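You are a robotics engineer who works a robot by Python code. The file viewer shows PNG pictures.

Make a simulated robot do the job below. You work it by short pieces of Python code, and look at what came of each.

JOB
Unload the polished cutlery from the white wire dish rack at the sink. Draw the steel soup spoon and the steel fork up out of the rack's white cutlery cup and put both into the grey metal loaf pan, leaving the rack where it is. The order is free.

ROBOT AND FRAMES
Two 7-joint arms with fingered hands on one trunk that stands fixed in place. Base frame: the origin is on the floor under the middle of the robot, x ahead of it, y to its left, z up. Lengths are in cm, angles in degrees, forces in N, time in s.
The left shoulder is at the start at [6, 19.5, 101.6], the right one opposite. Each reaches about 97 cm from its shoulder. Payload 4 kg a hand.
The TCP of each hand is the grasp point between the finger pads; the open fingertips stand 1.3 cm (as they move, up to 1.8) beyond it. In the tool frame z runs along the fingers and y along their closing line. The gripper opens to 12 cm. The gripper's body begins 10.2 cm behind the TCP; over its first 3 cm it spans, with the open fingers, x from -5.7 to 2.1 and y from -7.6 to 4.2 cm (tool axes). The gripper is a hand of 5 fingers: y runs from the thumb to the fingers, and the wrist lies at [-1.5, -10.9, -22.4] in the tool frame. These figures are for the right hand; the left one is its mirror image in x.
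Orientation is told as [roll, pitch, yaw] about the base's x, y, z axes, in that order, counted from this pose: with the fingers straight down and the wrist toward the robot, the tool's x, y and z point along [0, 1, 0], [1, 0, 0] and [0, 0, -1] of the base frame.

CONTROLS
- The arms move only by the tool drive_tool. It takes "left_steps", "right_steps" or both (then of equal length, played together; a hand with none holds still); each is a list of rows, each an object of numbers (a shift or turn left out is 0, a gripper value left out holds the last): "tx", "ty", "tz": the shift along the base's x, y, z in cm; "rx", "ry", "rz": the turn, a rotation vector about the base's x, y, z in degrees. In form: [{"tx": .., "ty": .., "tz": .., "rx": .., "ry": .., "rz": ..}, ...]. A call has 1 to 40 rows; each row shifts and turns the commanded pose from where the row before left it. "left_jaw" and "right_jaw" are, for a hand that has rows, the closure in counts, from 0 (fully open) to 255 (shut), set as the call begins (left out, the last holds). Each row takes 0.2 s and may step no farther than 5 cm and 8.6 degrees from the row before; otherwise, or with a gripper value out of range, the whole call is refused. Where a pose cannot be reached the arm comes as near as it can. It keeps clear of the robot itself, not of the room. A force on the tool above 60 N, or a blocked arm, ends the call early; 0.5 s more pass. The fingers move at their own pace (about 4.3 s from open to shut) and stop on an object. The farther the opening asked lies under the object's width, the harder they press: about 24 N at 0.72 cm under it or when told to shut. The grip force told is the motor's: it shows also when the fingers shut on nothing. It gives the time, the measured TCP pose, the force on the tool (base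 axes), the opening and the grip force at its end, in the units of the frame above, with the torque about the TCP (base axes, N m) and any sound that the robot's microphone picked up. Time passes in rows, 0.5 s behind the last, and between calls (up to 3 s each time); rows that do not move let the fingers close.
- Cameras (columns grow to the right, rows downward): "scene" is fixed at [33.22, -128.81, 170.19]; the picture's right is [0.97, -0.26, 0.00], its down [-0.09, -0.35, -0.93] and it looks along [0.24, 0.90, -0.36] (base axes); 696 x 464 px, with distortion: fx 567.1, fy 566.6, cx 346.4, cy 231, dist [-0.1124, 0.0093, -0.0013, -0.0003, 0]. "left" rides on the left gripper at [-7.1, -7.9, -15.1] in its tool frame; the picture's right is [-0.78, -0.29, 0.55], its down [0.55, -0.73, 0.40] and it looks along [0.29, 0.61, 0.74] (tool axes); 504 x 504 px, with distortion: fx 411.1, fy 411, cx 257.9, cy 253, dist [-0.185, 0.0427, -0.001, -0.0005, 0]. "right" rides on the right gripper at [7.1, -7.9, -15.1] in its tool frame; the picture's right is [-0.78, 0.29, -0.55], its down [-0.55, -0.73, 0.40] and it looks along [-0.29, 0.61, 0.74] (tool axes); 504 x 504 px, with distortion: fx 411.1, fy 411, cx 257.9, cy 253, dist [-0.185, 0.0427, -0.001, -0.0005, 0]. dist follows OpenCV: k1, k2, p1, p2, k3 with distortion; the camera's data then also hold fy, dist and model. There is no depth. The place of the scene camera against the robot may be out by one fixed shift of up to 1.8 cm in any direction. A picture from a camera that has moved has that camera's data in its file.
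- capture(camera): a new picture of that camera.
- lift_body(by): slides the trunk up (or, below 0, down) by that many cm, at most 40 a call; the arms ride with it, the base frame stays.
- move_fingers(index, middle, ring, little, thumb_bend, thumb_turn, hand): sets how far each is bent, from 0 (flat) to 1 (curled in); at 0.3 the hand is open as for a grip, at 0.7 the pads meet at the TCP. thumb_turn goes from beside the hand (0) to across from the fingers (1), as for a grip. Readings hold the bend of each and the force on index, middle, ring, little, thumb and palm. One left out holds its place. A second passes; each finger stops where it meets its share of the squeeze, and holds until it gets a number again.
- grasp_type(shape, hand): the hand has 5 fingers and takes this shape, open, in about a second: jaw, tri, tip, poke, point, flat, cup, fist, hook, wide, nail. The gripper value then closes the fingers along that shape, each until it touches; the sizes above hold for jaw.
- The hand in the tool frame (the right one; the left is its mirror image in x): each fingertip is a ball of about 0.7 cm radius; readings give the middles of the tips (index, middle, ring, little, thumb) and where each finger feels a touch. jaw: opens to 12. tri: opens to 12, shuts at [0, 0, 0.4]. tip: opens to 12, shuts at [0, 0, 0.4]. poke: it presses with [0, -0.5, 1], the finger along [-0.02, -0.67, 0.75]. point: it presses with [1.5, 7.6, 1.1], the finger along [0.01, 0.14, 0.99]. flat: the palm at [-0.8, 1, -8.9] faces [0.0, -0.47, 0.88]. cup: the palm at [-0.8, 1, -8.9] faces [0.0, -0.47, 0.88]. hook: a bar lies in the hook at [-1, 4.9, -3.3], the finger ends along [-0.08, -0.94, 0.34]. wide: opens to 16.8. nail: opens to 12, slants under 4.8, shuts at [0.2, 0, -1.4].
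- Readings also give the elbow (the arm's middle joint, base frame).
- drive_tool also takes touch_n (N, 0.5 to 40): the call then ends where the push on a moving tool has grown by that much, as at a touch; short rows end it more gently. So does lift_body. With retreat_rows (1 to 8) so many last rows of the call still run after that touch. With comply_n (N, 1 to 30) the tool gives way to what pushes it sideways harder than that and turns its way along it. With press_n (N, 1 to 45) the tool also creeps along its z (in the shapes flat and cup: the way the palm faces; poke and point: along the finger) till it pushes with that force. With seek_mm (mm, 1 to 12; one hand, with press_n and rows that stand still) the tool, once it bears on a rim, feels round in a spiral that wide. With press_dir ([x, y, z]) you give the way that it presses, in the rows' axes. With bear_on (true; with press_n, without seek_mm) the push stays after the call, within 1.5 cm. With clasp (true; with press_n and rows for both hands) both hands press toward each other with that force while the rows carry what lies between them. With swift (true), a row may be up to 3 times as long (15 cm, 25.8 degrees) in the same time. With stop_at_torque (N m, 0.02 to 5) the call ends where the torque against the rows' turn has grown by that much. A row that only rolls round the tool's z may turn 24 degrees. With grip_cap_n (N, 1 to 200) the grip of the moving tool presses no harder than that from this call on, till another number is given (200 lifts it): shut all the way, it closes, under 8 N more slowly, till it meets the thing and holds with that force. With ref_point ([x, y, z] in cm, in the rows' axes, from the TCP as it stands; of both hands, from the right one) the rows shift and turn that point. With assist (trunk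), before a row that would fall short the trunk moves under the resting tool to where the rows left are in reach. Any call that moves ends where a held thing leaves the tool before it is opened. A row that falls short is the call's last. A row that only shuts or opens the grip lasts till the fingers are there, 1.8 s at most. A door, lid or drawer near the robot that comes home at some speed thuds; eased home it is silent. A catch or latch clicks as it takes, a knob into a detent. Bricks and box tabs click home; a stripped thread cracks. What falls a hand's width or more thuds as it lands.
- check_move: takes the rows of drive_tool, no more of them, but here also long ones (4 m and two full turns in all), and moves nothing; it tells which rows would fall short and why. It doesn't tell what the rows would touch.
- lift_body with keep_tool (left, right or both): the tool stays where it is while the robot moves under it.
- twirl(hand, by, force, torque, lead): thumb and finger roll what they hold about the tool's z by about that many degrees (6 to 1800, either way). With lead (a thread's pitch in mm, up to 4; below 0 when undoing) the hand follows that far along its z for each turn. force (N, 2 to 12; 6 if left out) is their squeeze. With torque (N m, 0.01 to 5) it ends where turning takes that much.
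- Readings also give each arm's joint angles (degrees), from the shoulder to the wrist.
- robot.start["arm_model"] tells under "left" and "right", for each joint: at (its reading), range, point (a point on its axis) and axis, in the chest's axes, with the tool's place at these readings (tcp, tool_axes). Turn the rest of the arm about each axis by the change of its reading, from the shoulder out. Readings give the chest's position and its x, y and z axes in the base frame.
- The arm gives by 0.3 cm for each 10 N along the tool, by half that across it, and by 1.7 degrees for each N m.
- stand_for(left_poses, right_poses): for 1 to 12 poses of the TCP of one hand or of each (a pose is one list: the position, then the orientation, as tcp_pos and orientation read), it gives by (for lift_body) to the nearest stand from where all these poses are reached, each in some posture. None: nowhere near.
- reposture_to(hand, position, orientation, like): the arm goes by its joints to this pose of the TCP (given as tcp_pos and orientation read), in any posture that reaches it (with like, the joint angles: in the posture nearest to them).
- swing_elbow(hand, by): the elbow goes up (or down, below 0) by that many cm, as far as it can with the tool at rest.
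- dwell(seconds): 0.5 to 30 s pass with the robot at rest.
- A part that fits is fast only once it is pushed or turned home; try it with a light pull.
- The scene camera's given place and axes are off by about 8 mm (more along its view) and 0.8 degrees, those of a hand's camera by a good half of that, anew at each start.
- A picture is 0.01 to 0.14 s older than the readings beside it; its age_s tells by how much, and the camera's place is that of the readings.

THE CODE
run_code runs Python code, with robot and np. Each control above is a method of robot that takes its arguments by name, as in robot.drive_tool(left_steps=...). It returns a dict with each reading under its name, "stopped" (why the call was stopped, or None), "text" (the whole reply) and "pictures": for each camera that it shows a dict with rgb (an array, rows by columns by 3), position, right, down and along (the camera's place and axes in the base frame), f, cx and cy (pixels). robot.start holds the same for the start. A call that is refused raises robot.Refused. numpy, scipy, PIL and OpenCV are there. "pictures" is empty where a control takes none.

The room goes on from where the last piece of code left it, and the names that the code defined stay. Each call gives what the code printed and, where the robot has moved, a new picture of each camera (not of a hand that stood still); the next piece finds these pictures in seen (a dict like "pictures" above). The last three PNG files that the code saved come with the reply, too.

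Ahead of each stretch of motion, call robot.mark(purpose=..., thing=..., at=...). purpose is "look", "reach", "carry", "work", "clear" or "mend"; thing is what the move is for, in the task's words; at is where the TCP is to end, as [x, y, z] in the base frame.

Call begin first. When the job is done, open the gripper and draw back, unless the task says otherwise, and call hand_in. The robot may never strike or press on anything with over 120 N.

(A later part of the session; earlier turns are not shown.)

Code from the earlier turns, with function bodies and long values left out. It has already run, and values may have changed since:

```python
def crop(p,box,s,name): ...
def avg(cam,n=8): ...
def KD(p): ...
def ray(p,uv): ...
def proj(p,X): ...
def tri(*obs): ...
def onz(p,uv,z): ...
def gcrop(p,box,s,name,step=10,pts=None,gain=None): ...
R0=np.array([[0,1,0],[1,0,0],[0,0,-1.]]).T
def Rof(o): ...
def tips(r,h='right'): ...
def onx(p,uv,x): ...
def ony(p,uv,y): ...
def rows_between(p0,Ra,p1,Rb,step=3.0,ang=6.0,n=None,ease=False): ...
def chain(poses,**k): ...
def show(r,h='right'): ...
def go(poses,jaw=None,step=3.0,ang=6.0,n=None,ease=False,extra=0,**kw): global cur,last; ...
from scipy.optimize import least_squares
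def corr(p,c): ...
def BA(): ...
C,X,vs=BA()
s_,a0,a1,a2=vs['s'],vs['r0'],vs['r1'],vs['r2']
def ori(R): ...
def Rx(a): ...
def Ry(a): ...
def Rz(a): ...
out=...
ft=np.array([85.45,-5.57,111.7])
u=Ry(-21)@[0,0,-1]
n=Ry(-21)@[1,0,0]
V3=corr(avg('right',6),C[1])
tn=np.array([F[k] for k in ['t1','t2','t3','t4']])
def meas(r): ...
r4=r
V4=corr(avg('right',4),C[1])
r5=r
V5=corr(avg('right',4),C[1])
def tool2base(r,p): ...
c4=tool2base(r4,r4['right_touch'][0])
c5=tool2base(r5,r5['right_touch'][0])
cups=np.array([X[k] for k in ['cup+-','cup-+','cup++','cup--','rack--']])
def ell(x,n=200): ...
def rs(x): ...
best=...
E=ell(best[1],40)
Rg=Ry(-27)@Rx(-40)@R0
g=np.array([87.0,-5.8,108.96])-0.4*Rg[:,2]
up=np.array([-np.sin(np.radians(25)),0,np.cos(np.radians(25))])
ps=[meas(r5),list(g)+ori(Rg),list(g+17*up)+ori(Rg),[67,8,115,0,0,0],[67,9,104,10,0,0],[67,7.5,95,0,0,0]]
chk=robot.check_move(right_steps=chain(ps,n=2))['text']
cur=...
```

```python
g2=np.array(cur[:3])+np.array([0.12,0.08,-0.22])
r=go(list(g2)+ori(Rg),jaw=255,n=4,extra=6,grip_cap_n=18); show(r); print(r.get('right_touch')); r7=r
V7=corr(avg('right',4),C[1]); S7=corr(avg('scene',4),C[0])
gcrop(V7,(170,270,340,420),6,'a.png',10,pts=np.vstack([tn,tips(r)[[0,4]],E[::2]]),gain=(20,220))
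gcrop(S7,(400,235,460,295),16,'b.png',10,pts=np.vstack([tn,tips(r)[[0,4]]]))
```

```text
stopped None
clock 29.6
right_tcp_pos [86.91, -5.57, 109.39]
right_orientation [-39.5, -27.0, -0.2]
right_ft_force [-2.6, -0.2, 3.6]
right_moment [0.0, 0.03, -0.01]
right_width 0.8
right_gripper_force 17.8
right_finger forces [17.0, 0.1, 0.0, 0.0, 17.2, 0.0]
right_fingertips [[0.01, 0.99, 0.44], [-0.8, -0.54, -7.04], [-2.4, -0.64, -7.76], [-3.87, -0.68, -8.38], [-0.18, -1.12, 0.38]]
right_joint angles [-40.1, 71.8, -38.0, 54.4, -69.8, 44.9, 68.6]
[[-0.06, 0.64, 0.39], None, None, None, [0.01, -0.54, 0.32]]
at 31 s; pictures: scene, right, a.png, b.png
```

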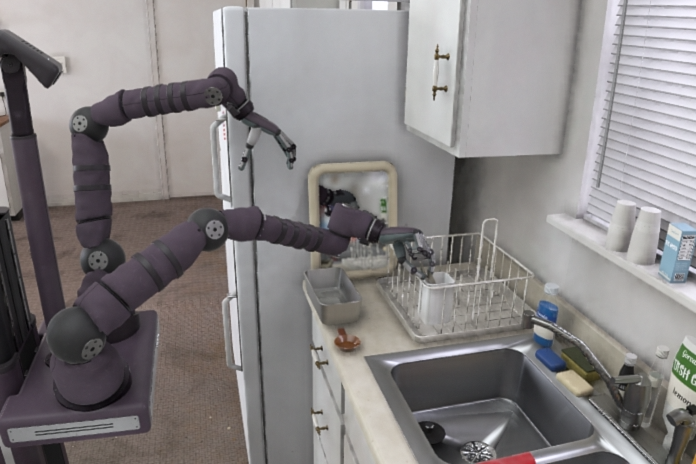

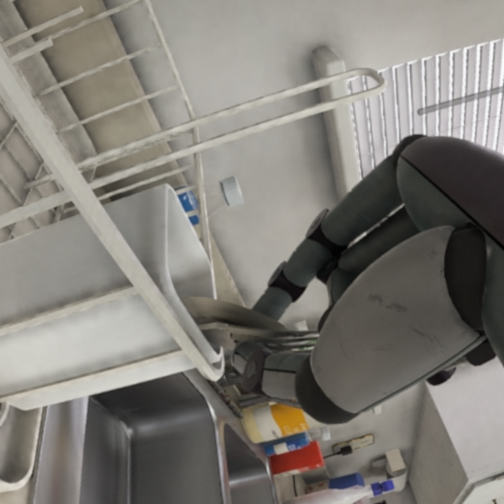

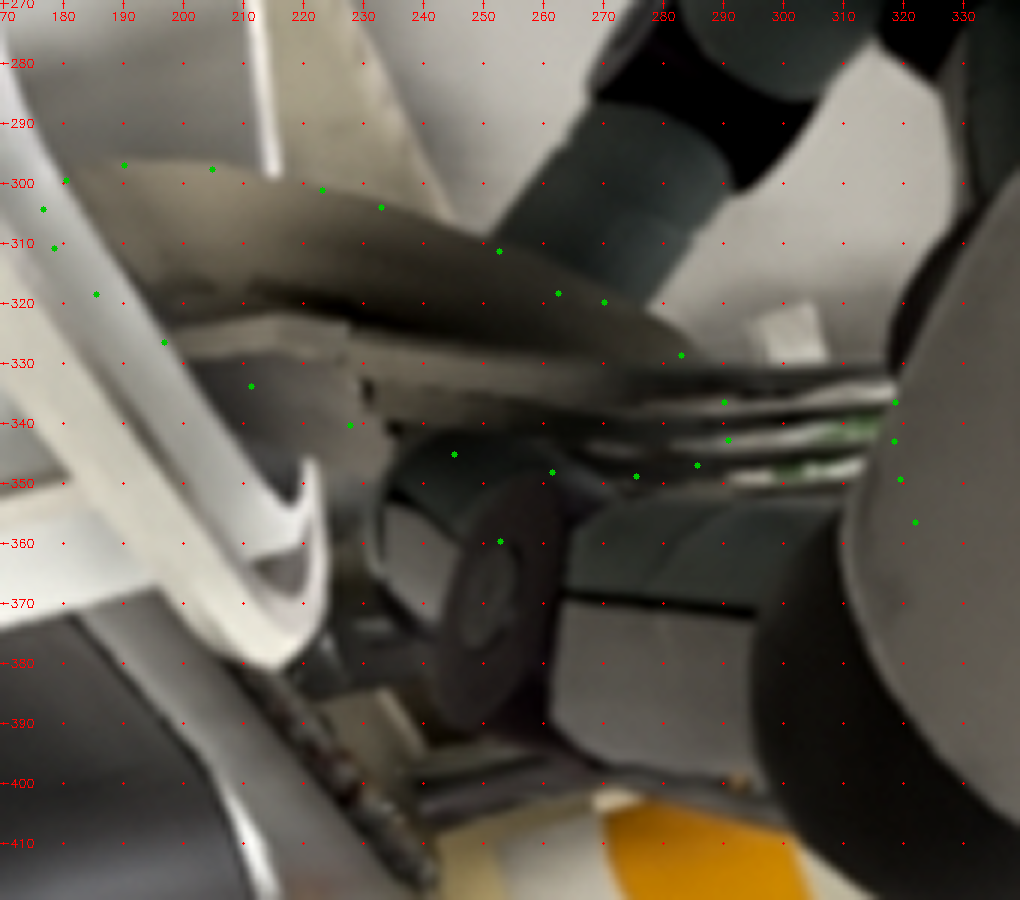

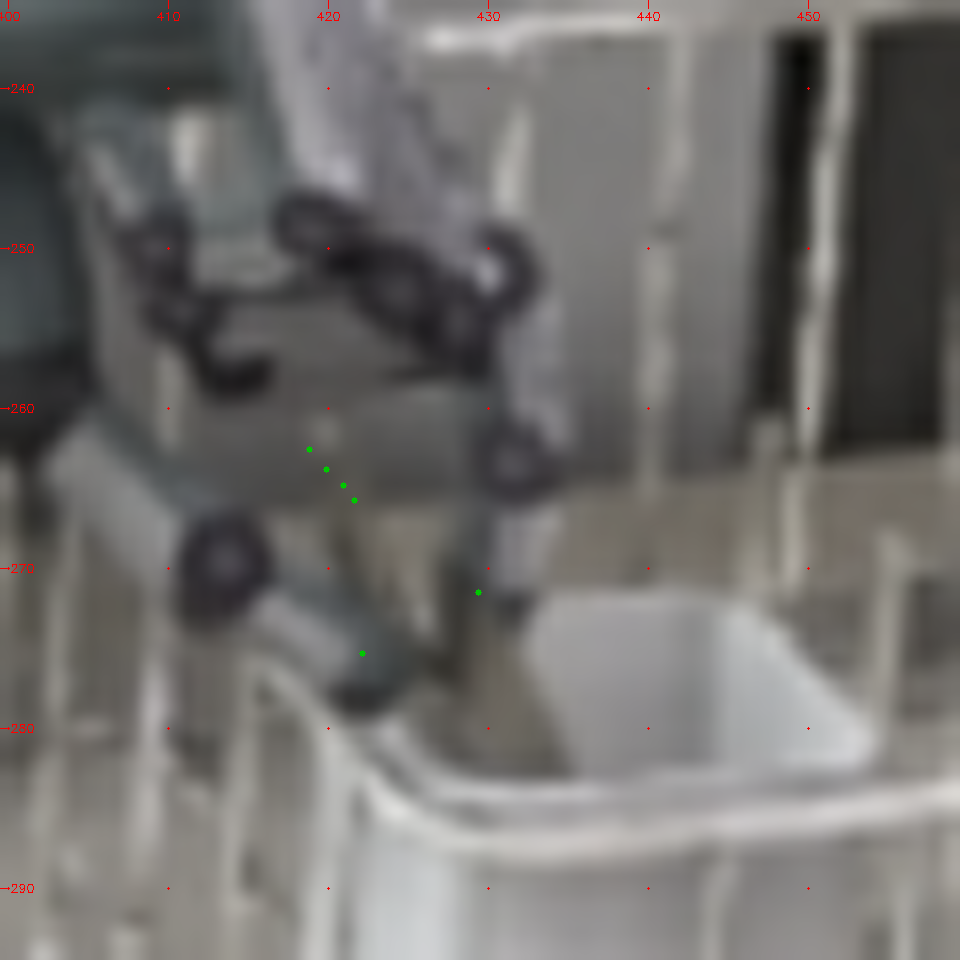

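```python
up=np.array([-np.sin(np.radians(22)),0.04,np.cos(np.radians(22))])
g2=np.array(cur[:3])
robot.mark(purpose='carry',thing='steel fork and steel soup spoon',at=[67.3,7.8,95])
r=go(list(g2+6*up)+ori(Rg),n=7,ease=True); show(r); print(r.get('right_touch')); r8=r
V8=corr(avg('right',4),C[1]); S8=corr(avg('scene',4),C[0]); L8=corr(avg('left',2),C[2])
gcrop(V8,(70,250,340,420),4,'a.png',20,gain=(20,220))
gcrop(S8,(385,215,465,295),12,'b.png',10)
print([l for l in r['text'].split('\n') if not l.startswith(('left','right','chest'))])
```

```text
stopped None
clock 32.5
right_tcp_pos [84.8, -5.24, 114.72]
right_orientation [-39.4, -27.0, -0.2]
right_ft_force [0.0, 1.0, 0.1]
right_moment [-0.04, 0.0, -0.01]
right_width 0.8
right_gripper_force 18.2
right_finger forces [16.7, 0.1, 0.1, 0.1, 16.9, 0.1]
right_fingertips [[0.01, 0.99, 0.44], [-0.8, -0.54, -7.04], [-2.4, -0.64, -7.76], [-3.87, -0.68, -8.38], [-0.01, -1.14, 0.3]]
right_joint angles [-44.0, 65.6, -38.0, 58.5, -68.8, 46.4, 65.0]
[[0.04, 0.59, 0.31], None, None, None, [0.0, -0.57, 0.3]]
['clock: 32.5', 'trunk travel left (down, up): [-51.8, 7.2]']
at 34 s; pictures: scene, right, a.png, b.png
```

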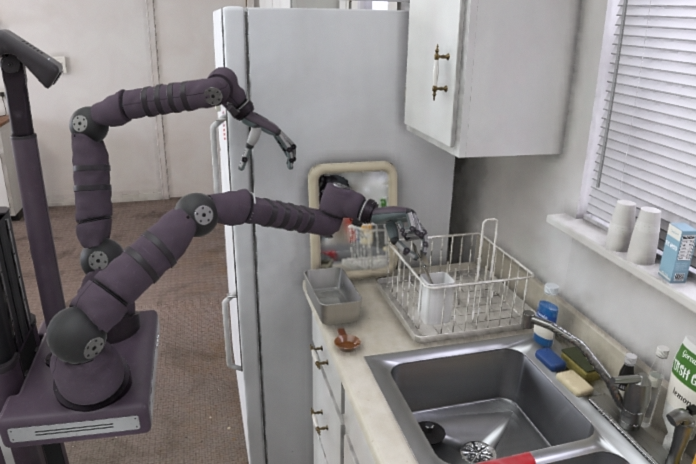

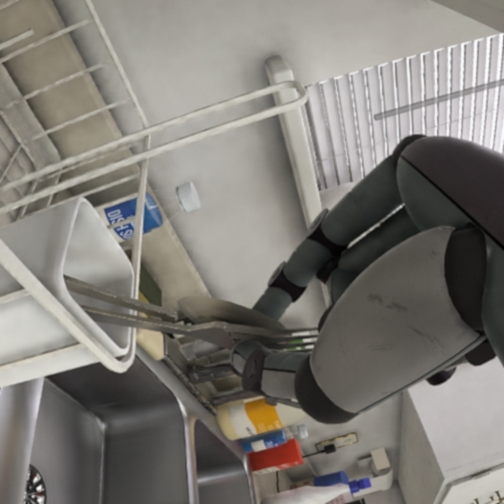

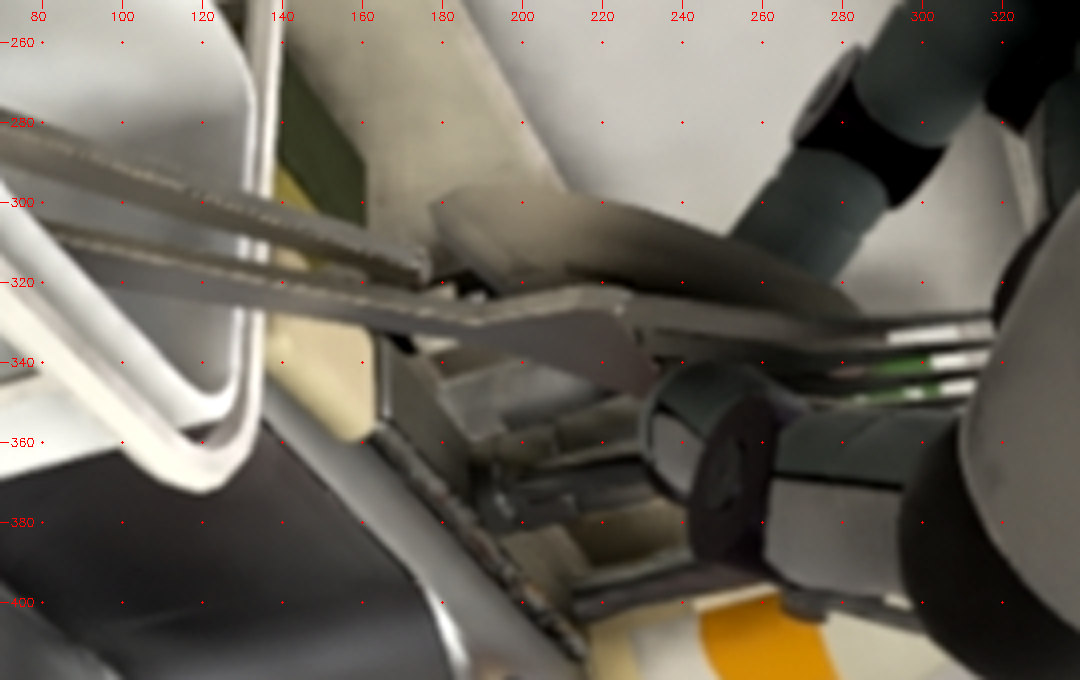

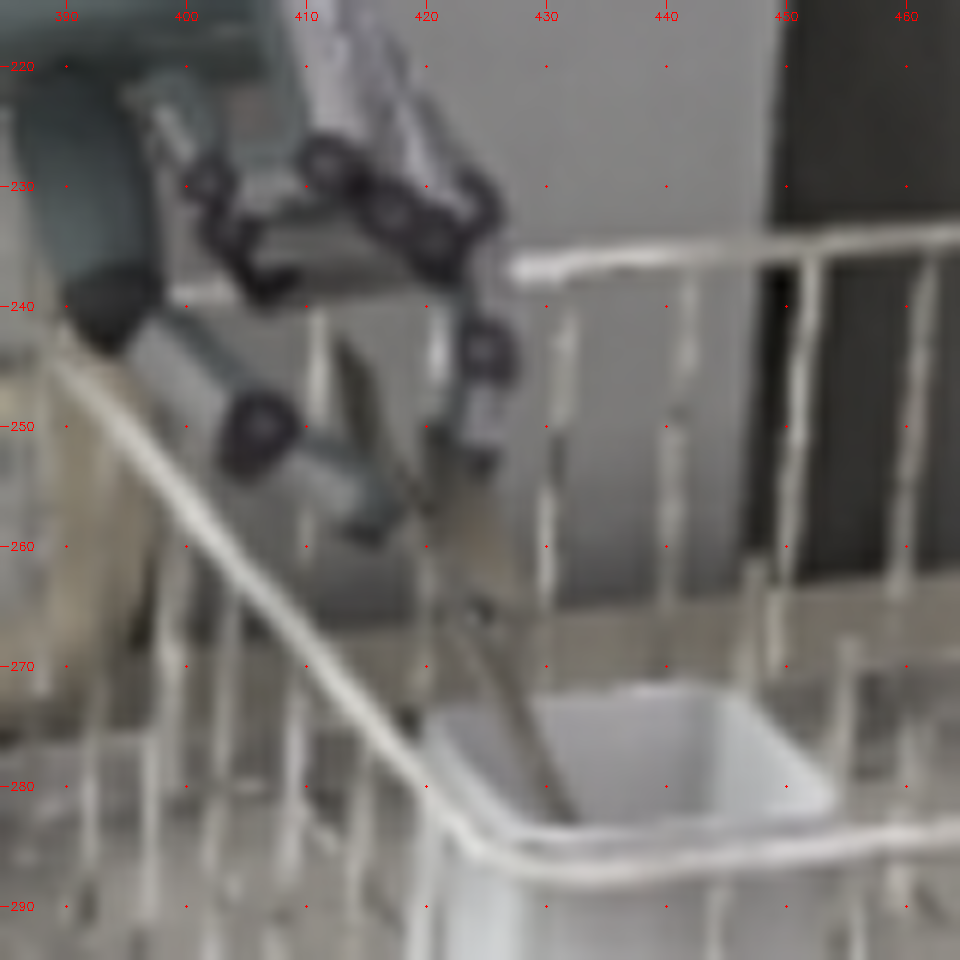

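```python
from scipy.interpolate import PchipInterpolator
def spline(ws,n):
    W=np.array(ws,float);d=np.r_[0,np.cumsum(np.linalg.norm(np.diff(W[:,:3],axis=0),axis=1)+0.2*np.linalg.norm(np.diff(W[:,3:],axis=0),axis=1))]
    t=np.linspace(0,1,n+1)[1:];t=0.45*t+0.55*(0.5-0.5*np.cos(np.pi*t))
    return PchipInterpolator(d/d[-1],W)(t)
ws=[cur,list(g2+12*up)+[-40,-27,0],list(g2+17.3*up)+[-40,-27,0],[76,-2,124.8,-32,-20,0],[67.3,8,116,-5,-3,0]]
P=spline(ws,24)
print(robot.check_move(right_steps=chain([cur]+P.tolist(),n=1))['text'])
r=go(P.tolist(),n=1); show(r); print(r.get('right_touch')); r9=r
V9=corr(avg('right',4),C[1]); S9=corr(avg('scene',4),C[0]); L9=corr(avg('left',4),C[2])
gcrop(L9,(300,0,504,330),3,'a.png',20)
gcrop(S9,(290,190,470,340),6,'b.png',10)
print([l for l in r['text'].split('\n') if not l.startswith(('left','right','chest'))])
```

```text
every row is in reach
right fingertips at the last pose, as now bent (base frame): [[68.3, 7.8, 115.8], [66.4, 7.7, 123.2], [66.3, 6.2, 124.1], [66.1, 4.8, 124.8], [66.2, 7.9, 115.8]]
stopped None
clock 41.0
right_tcp_pos [67.3, 7.85, 116.12]
right_orientation [-4.8, -2.8, -0.3]
right_ft_force [0.2, 1.2, -1.1]
right_moment [0.02, -0.03, 0.03]
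right_width 0.02
right_gripper_force 17.8
right_finger forces [21.8, 4.5, 0.0, 0.0, 22.3, 0.1]
right_fingertips [[0.27, -0.81, 0.03], [-0.86, -0.52, -6.93], [-2.4, -0.74, -7.64], [-3.79, -0.79, -8.27], [-1.91, 0.09, -0.04]]
right_joint angles [-51.6, 41.3, -18.6, 75.7, -39.0, 50.9, 52.5]
[[-0.14, -0.26, -0.49], [-0.9, 0.42, -3.45], None, None, [-1.2, -0.37, -0.82]]
['clock: 41.0', 'trunk travel left (down, up): [-51.8, 7.2]']
at 42 s; pictures: scene, right, a.png, b.png
```

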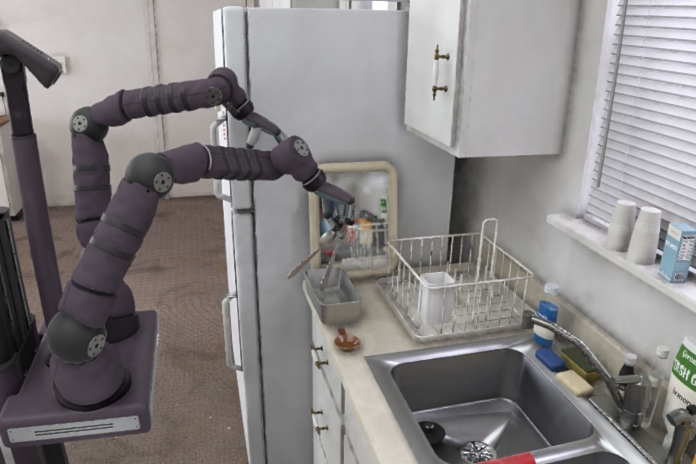

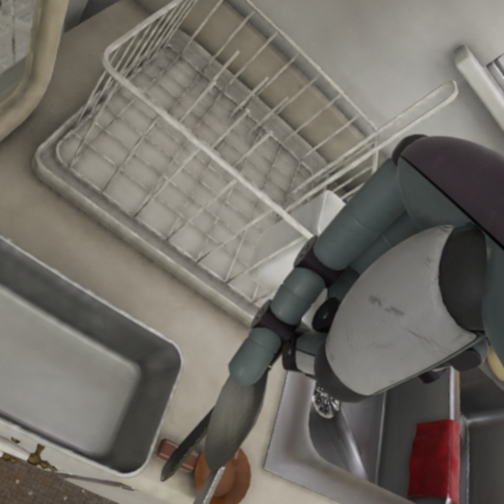

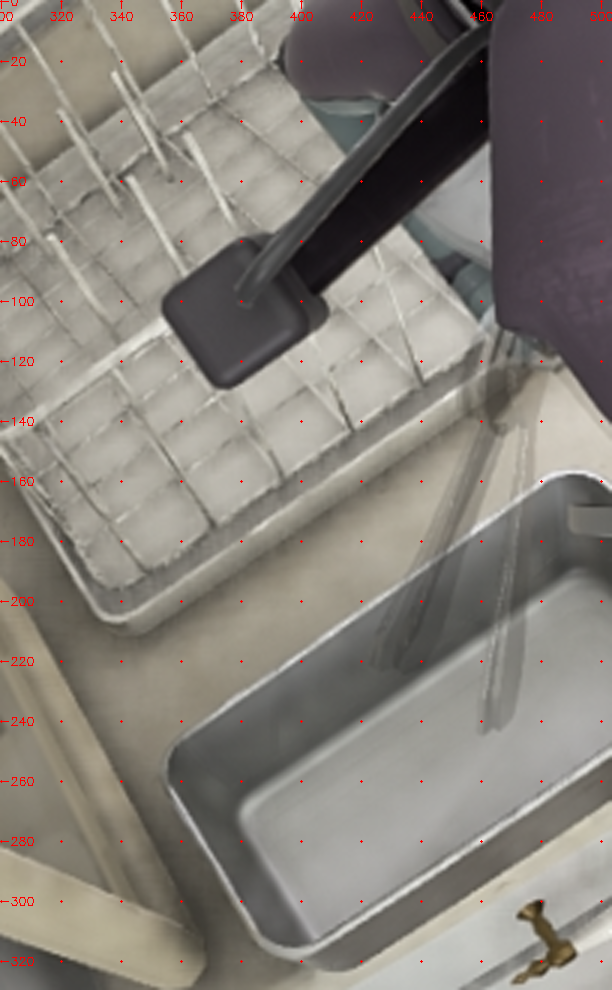

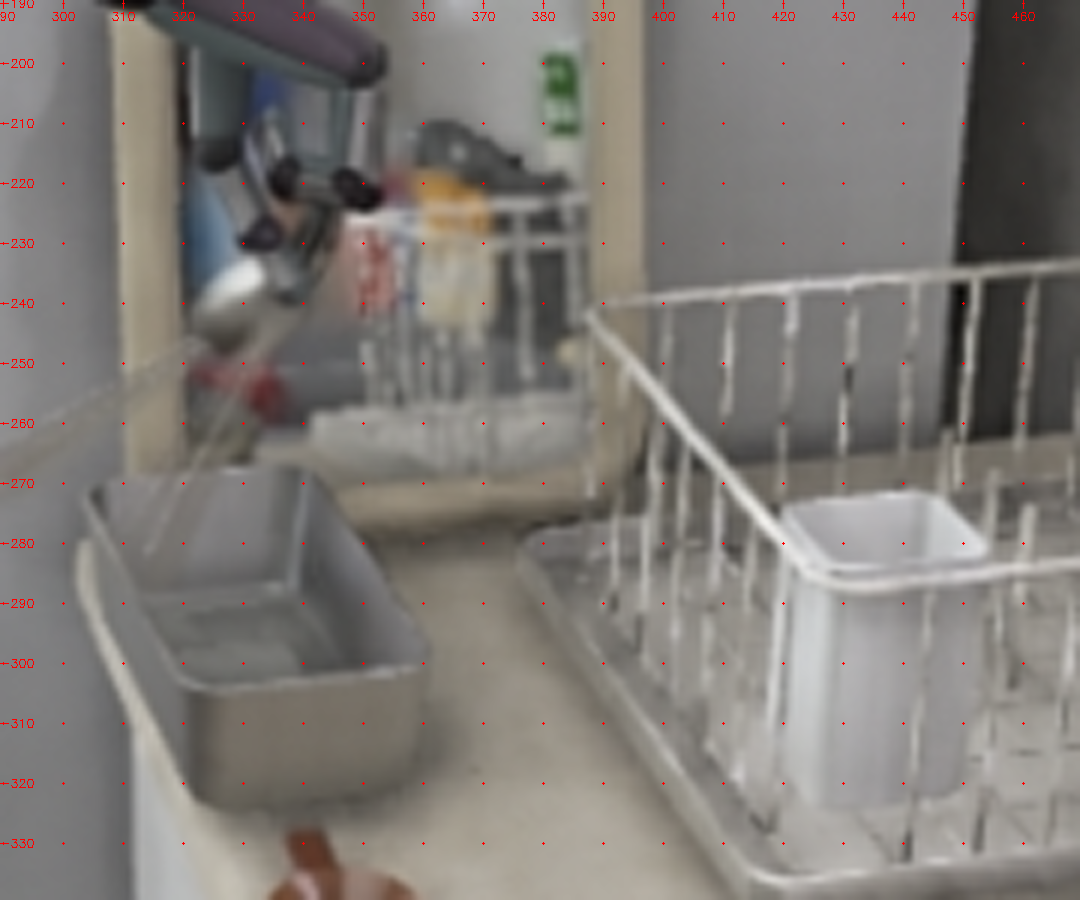

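```python
def cap(c): return corr(robot.capture(camera=c)['pictures'][c],C[{'scene':0,'right':1,'left':2}[c]])
prevS,prevV=seen['scene'],seen['right']
V10,S10,L10=cap('right'),cap('scene'),cap('left')
gcrop(L10,(340,60,504,330),4,'a.png',20)
gcrop(S10,(270,190,400,340),7,'b.png',10)
gcrop(V10,(120,280,360,504),4,'c.png',20,pts=tips(r9)[[0,4]])
```

```text
at 45 s; pictures: a.png, b.png, c.png
```

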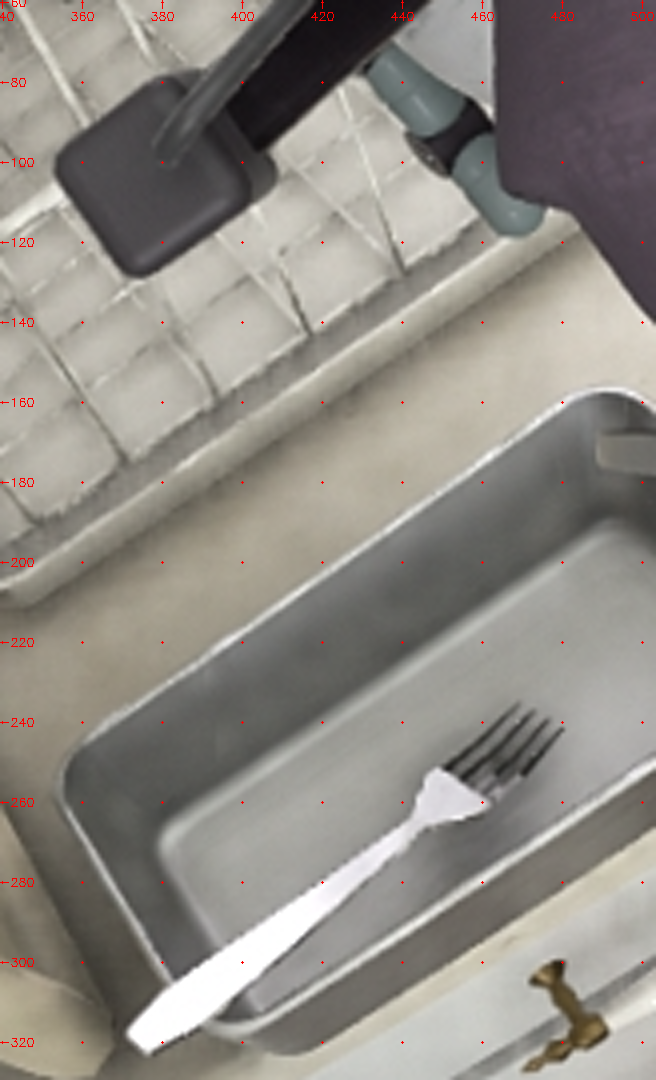

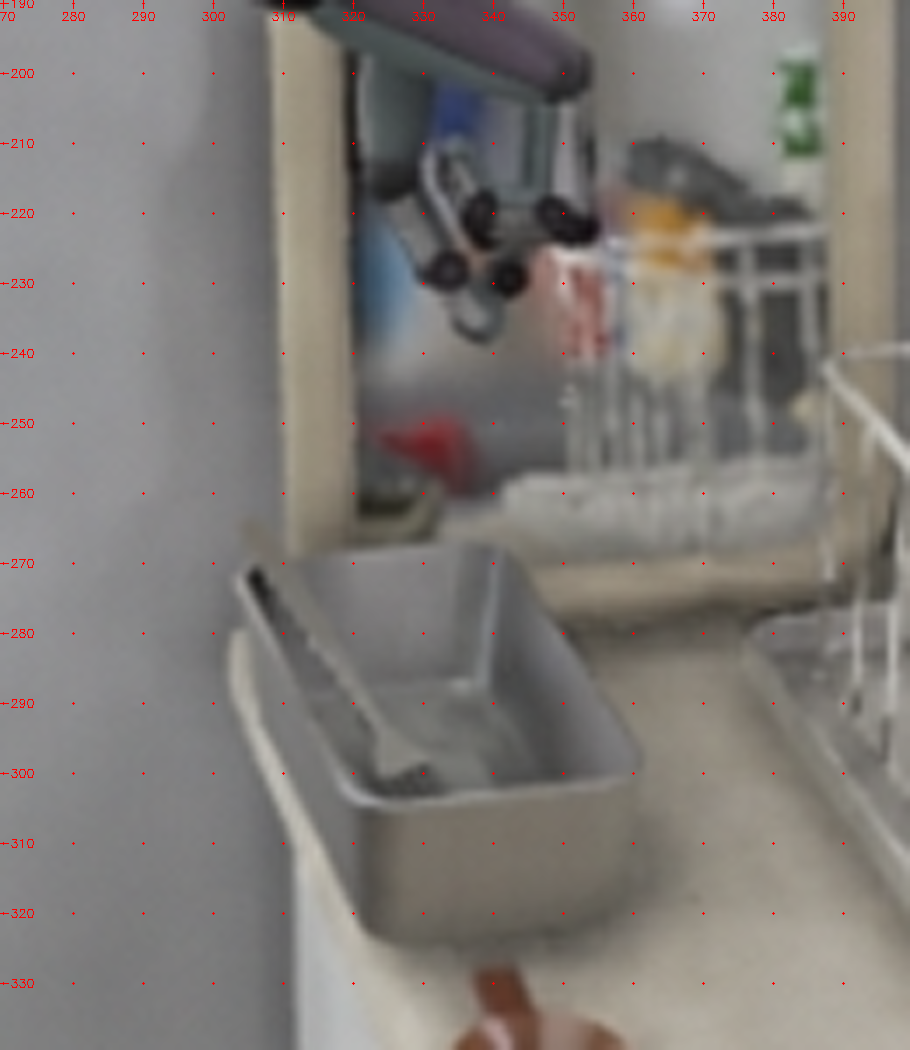

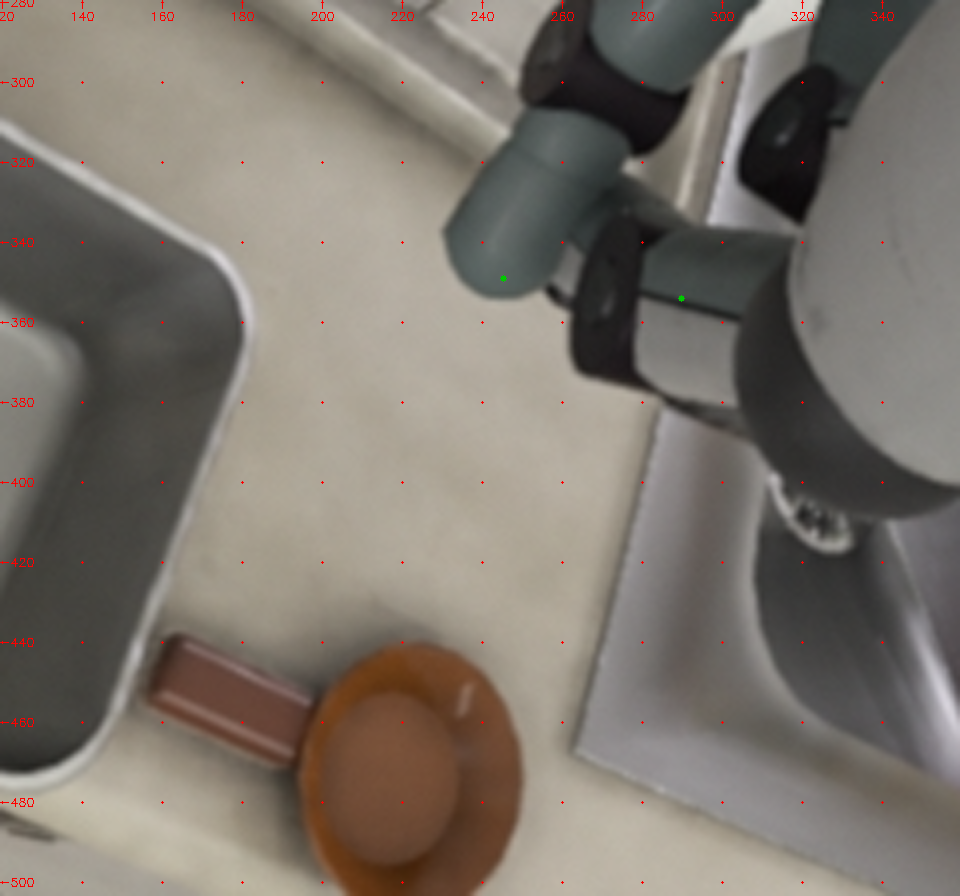

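```python
V10,S10,L10=[corr(avg(c,4),C[i]) for c,i in (('right',1),('scene',0),('left',2))]
gcrop(L10,(0,0,504,504),2,'a.png',50)
gcrop(S10,(0,0,696,464),2,'b.png',50)
gcrop(V10,(0,0,504,504),2,'c.png',50)
print(r9['text'])
```

```text
clock: 41.0
left_tcp_pos: [51.14, 26.37, 130.84]
left_orientation: [0.0, 0.1, 0.0]
left_ft_force: [0.7, -0.7, -0.8]
left_moment: [0.03, 0.02, 0.0]
left_width: 11.97
left_gripper_force: 0.0
left_shape: jaw
left_bend: [0.3, 0.3, 0.3, 0.3, 0.3, 0.97]
left_finger forces: [0.1, 0.1, 0.1, 0.0, 0.0, 0.1]
left_fingertips: [[-0.63, 6.75, 0.5], [1.21, 6.61, 0.47], [2.77, 6.77, 0.02], [4.27, 6.94, -1.79], [-0.02, -6.75, 0.17]]
left_joint angles: [-3.1, -7.3, 15.9, 94.8, -28.6, 63.3, 19.1]
left_elbow: [4.84, 30.75, 143.19]
right_tcp_pos: [67.3, 7.85, 116.12]
right_orientation: [-4.8, -2.8, -0.3]
right_ft_force: [0.2, 1.2, -1.1]
right_moment: [0.02, -0.03, 0.03]
right_width: 0.02
right_gripper_force: 17.8
right_shape: tip
right_bend: [0.74, 1.0, 1.0, 1.0, 0.7, 1.0]
right_finger forces: [21.8, 4.5, 0.0, 0.0, 22.3, 0.1]
right_fingertips: [[0.27, -0.81, 0.03], [-0.86, -0.52, -6.93], [-2.4, -0.74, -7.64], [-3.79, -0.79, -8.27], [-1.91, 0.09, -0.04]]
right_touch: [[-0.14, -0.26, -0.49], [-0.9, 0.42, -3.45], -, -, [-1.2, -0.37, -0.82]]
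right_joint angles: [-51.6, 41.3, -18.6, 75.7, -39.0, 50.9, 52.5]
right_elbow: [22.73, -9.36, 138.7]
right joints allow a turn about the tool's z of: [50.0, -90.0]
trunk travel left (down, up): [-51.8, 7.2]
chest position: [0.21, 0.11, 109.62]
chest axes: [[1.0, 0.0, -0.0016], [0.0, 1.0, -0.001], [0.0016, 0.001, 1.0]]
at 48 s; pictures: a.png, b.png, c.png
```

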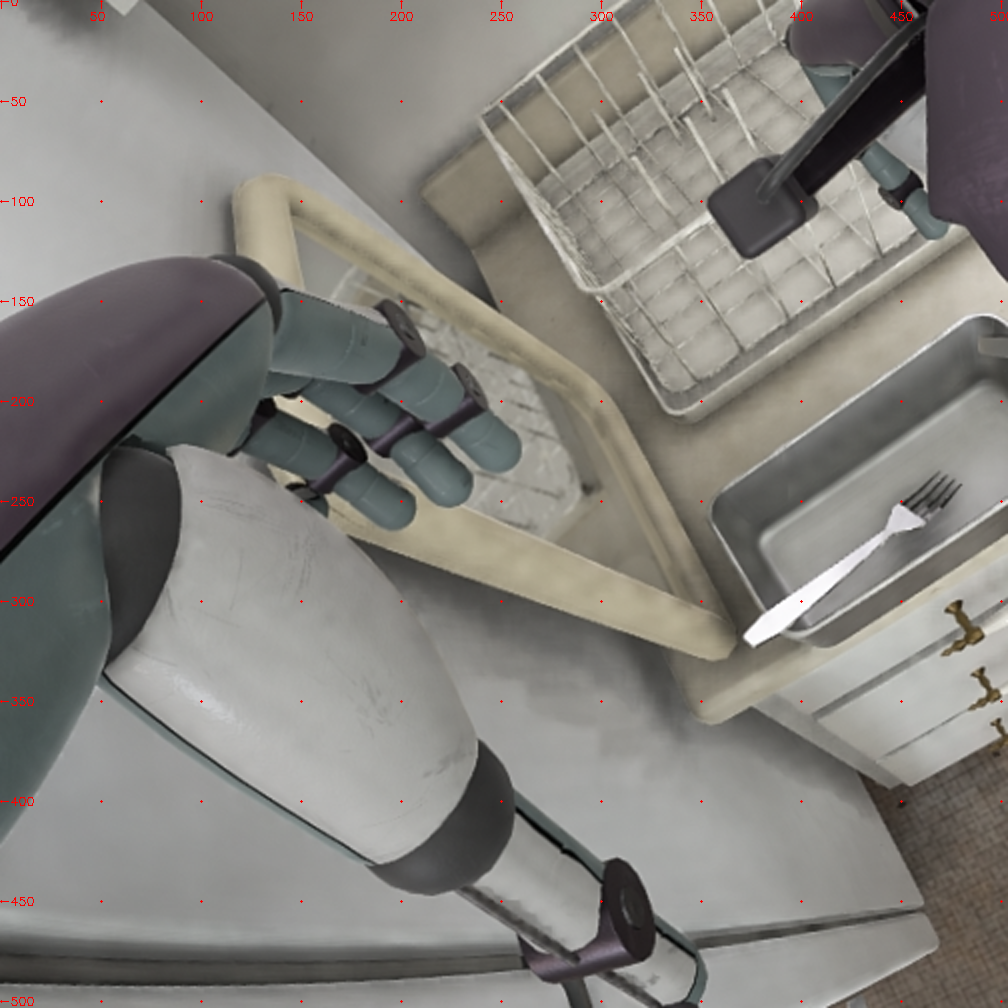

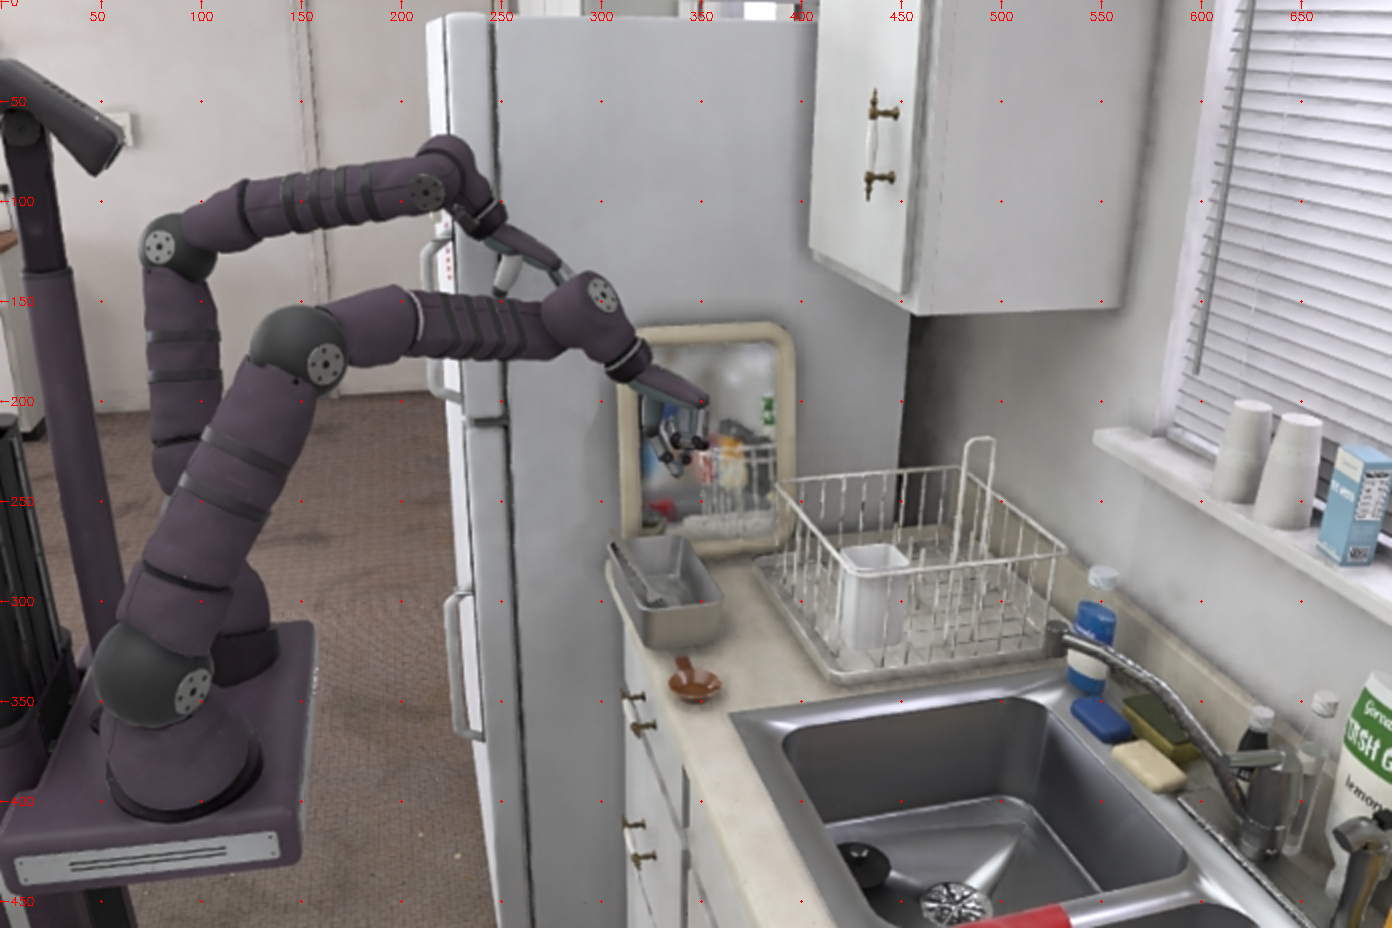

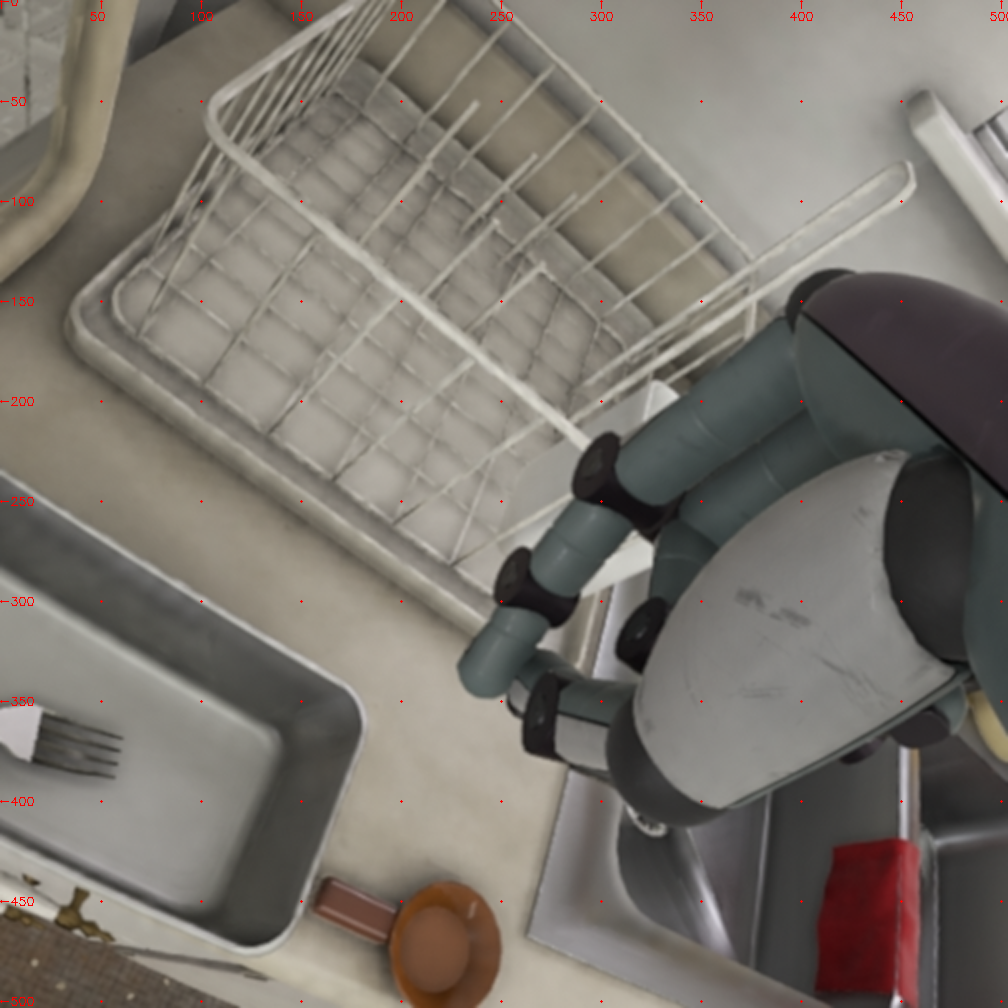

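```python
gcrop(V10,(0,330,130,504),6,'a.png',10)
gcrop(L10,(350,215,504,345),7,'b.png',10)
gcrop(L10,(420,340,504,504),6,'c.png',10,gain=(0,160))
print('tipA',tri((V10,(61,368.5)),(L10,(469.5,235))),'tipD',tri((V10,(57.5,388)),(L10,(480.5,241.5))))
print('rootA',tri((V10,(21,355)),(L10,(449.5,251.5))),'rootD',tri((V10,(16,381)),(L10,(463,260.5))))
print('end',tri((S10,(305,263)),(L10,(373.5,320.5))))
for z in (91.6,):print([onz(V10,uv,z).tolist() for uv in [(139,366),(122,410),(103,450),(60,320)]],[onz(L10,uv,z).tolist() for uv in [(379,270),(390,290),(491,189)]])
print([onz(V10,uv,98.2).tolist() for uv in [(165,410),(90,292),(60,445)]],[onz(L10,uv,98.2).tolist() for uv in [(370,285),(420,202),(460,282)]])
# floor and furniture
print('floor pts scene',[onz(S10,uv,0).tolist() for uv in [(248,463),(150,463),(200,400)]])
print('floor pts left',[onz(L10,uv,0).tolist() for uv in [(440,400),(503,365),(503,503),(462,455),(400,503)]])
print('floor pts right',[onz(V10,uv,0).tolist() for uv in [(0,460),(0,503),(115,503)]])
print('counter',[onz(L10,uv,91.3).tolist() for uv in [(350,352),(500,272)]],[onz(S10,uv,91.3).tolist() for uv in [(303,285),(410,455)]])
```

```text
tipA (array([68.23, 11.41, 92.59]), [0.05, 0.05]) tipD (array([66.65, 10.79, 92.4 ]), [0.02, 0.02])
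rootA (array([67.19, 14.96, 93.83]), [0.06, 0.06]) rootD (array([65.26, 14.2 , 93.44]), [0.06, 0.06])
end (array([62.03, 27.33, 99.95]), [0.06, 0.06])
[[72.47, 4.74, 91.6], [67.87, 4.43, 91.6], [63.86, 4.5, 91.6], [72.32, 13.55, 91.6]] [[71.74, 24.5, 91.6], [68.1, 24.58, 91.6], [72.81, 4.91, 91.6]]
[[67.86, 3.14, 98.2], [73.28, 13.19, 98.2], [61.9, 9.56, 98.2]] [[67.1, 25.88, 98.2], [73.42, 14.69, 98.2], [61.17, 16.48, 98.2]]
floor pts scene [[42.03, 54.86, 0.0], [2.62, 62.97, 0.0], [23.93, 101.17, 0.0]]
floor pts left [[66.53, 36.11, 0.0], [66.59, 12.86, 0.0], [30.17, 33.54, 0.0], [47.94, 37.99, 0.0], [42.32, 62.84, 0.0]]
floor pts right [[62.05, 1.62, 0.0], [52.32, -3.75, 0.0], [64.31, -33.74, 0.0]]
counter [[63.22, 33.78, 91.3], [62.04, 11.03, 91.3]] [[61.85, 30.07, 91.3], [68.37, -47.58, 91.3]]
at 48 s; pictures: a.png, b.png, c.png
```

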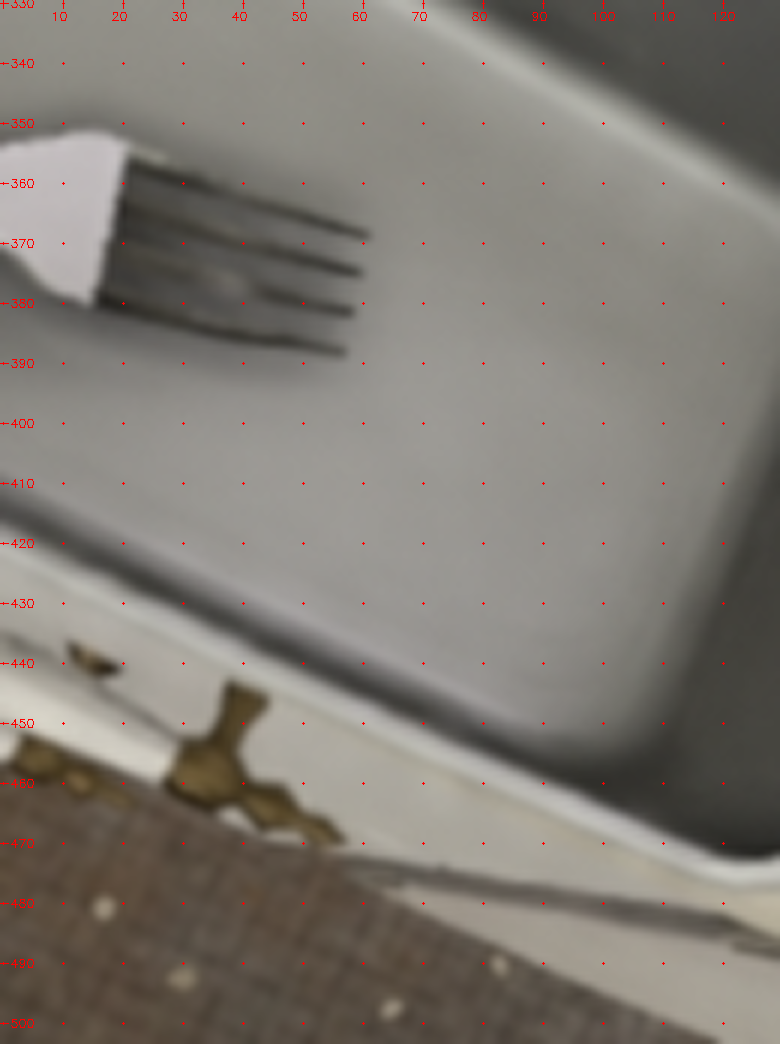

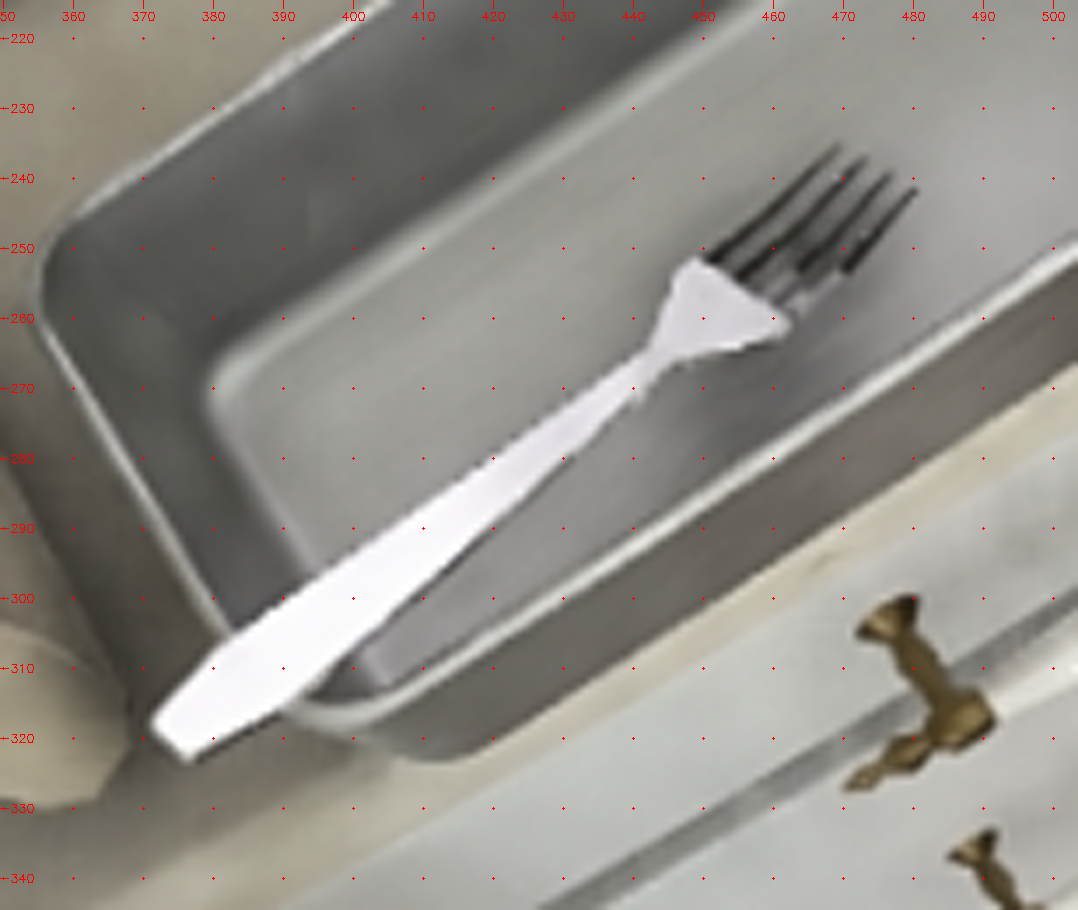

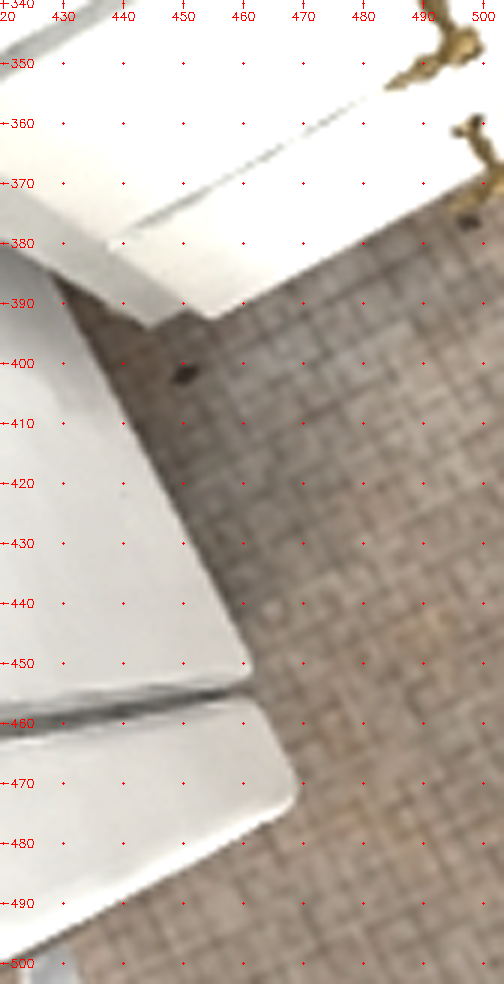

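```python
froot=np.array([66.22,14.58,93.63]);fend=np.array([62.03,27.33,99.95]);fd=(fend-froot)/np.linalg.norm(fend-froot)
fp=froot+4.5*fd
of=[15,10,18];Rf=Rof(of)
gf=fp-0.4*Rf[:,2]
o2=[-8,8,3];gf2=np.array([66.3,13.6,93.0])-0.4*Rof(o2)[:,2]
cur=meas(r9)
print(gf,robot.check_move(right_steps=chain([cur,list(gf+[0.5,0,5])+of,list(gf)+of,list(gf2)+o2],n=2))['text'])
robot.mark(purpose='mend',thing='steel fork',at=[float(a) for a in gf])
r=go(spline([cur,[66.3,15,106,10,7,13],list(gf+[0.5,-0.3,3.5])+of],10).tolist(),n=1,jaw=215,grip_cap_n=5); show(r); r11=r
print([l for l in r['text'].split('\n') if not l.startswith(('left','right','chest'))])
V11,S11,L11=cap('right'),cap('scene'),cap('left')
fl=np.array([froot+t*fd for t in (0,2.4,4.5,8,14.8)])
gcrop(V11,(0,250,330,504),3,'a.png',20,pts=np.vstack([fl,tips(r)[[0,4]]]))
gcrop(L11,(330,150,504,345),5,'b.png',20,pts=np.vstack([fl,tips(r)[[0,4]]]))
```

```text
[65.04477291 18.36995765 95.92765914] every row is in reach
right fingertips at the last pose, as now bent (base frame): [[66.1, 14.1, 93.0], [66.5, 13.7, 99.6], [66.5, 12.3, 100.9], [66.7, 11.0, 101.7], [66.4, 13.1, 93.5]]
stopped None
clock 50.4
right_tcp_pos [65.62, 18.18, 99.48]
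right_orientation [15.1, 10.0, 17.8]
right_ft_force [0.2, 0.2, -0.2]
right_moment [0.05, 0.0, 0.01]
right_width 2.11
right_gripper_force 0.0
right_finger forces [0.0, 0.1, 0.1, 0.1, 0.0, 0.0]
right_fingertips [[-0.02, 1.64, 0.5], [-0.77, -0.72, -5.58], [-2.43, -0.99, -6.5], [-3.77, -0.98, -7.44], [-0.11, -1.83, 0.38]]
right_joint angles [-33.8, 53.1, 1.9, 72.7, -21.5, 37.0, 34.4]
['clock: 50.4', 'trunk travel left (down, up): [-51.8, 7.2]']
at 50 s; pictures: scene, right, a.png, b.png
```

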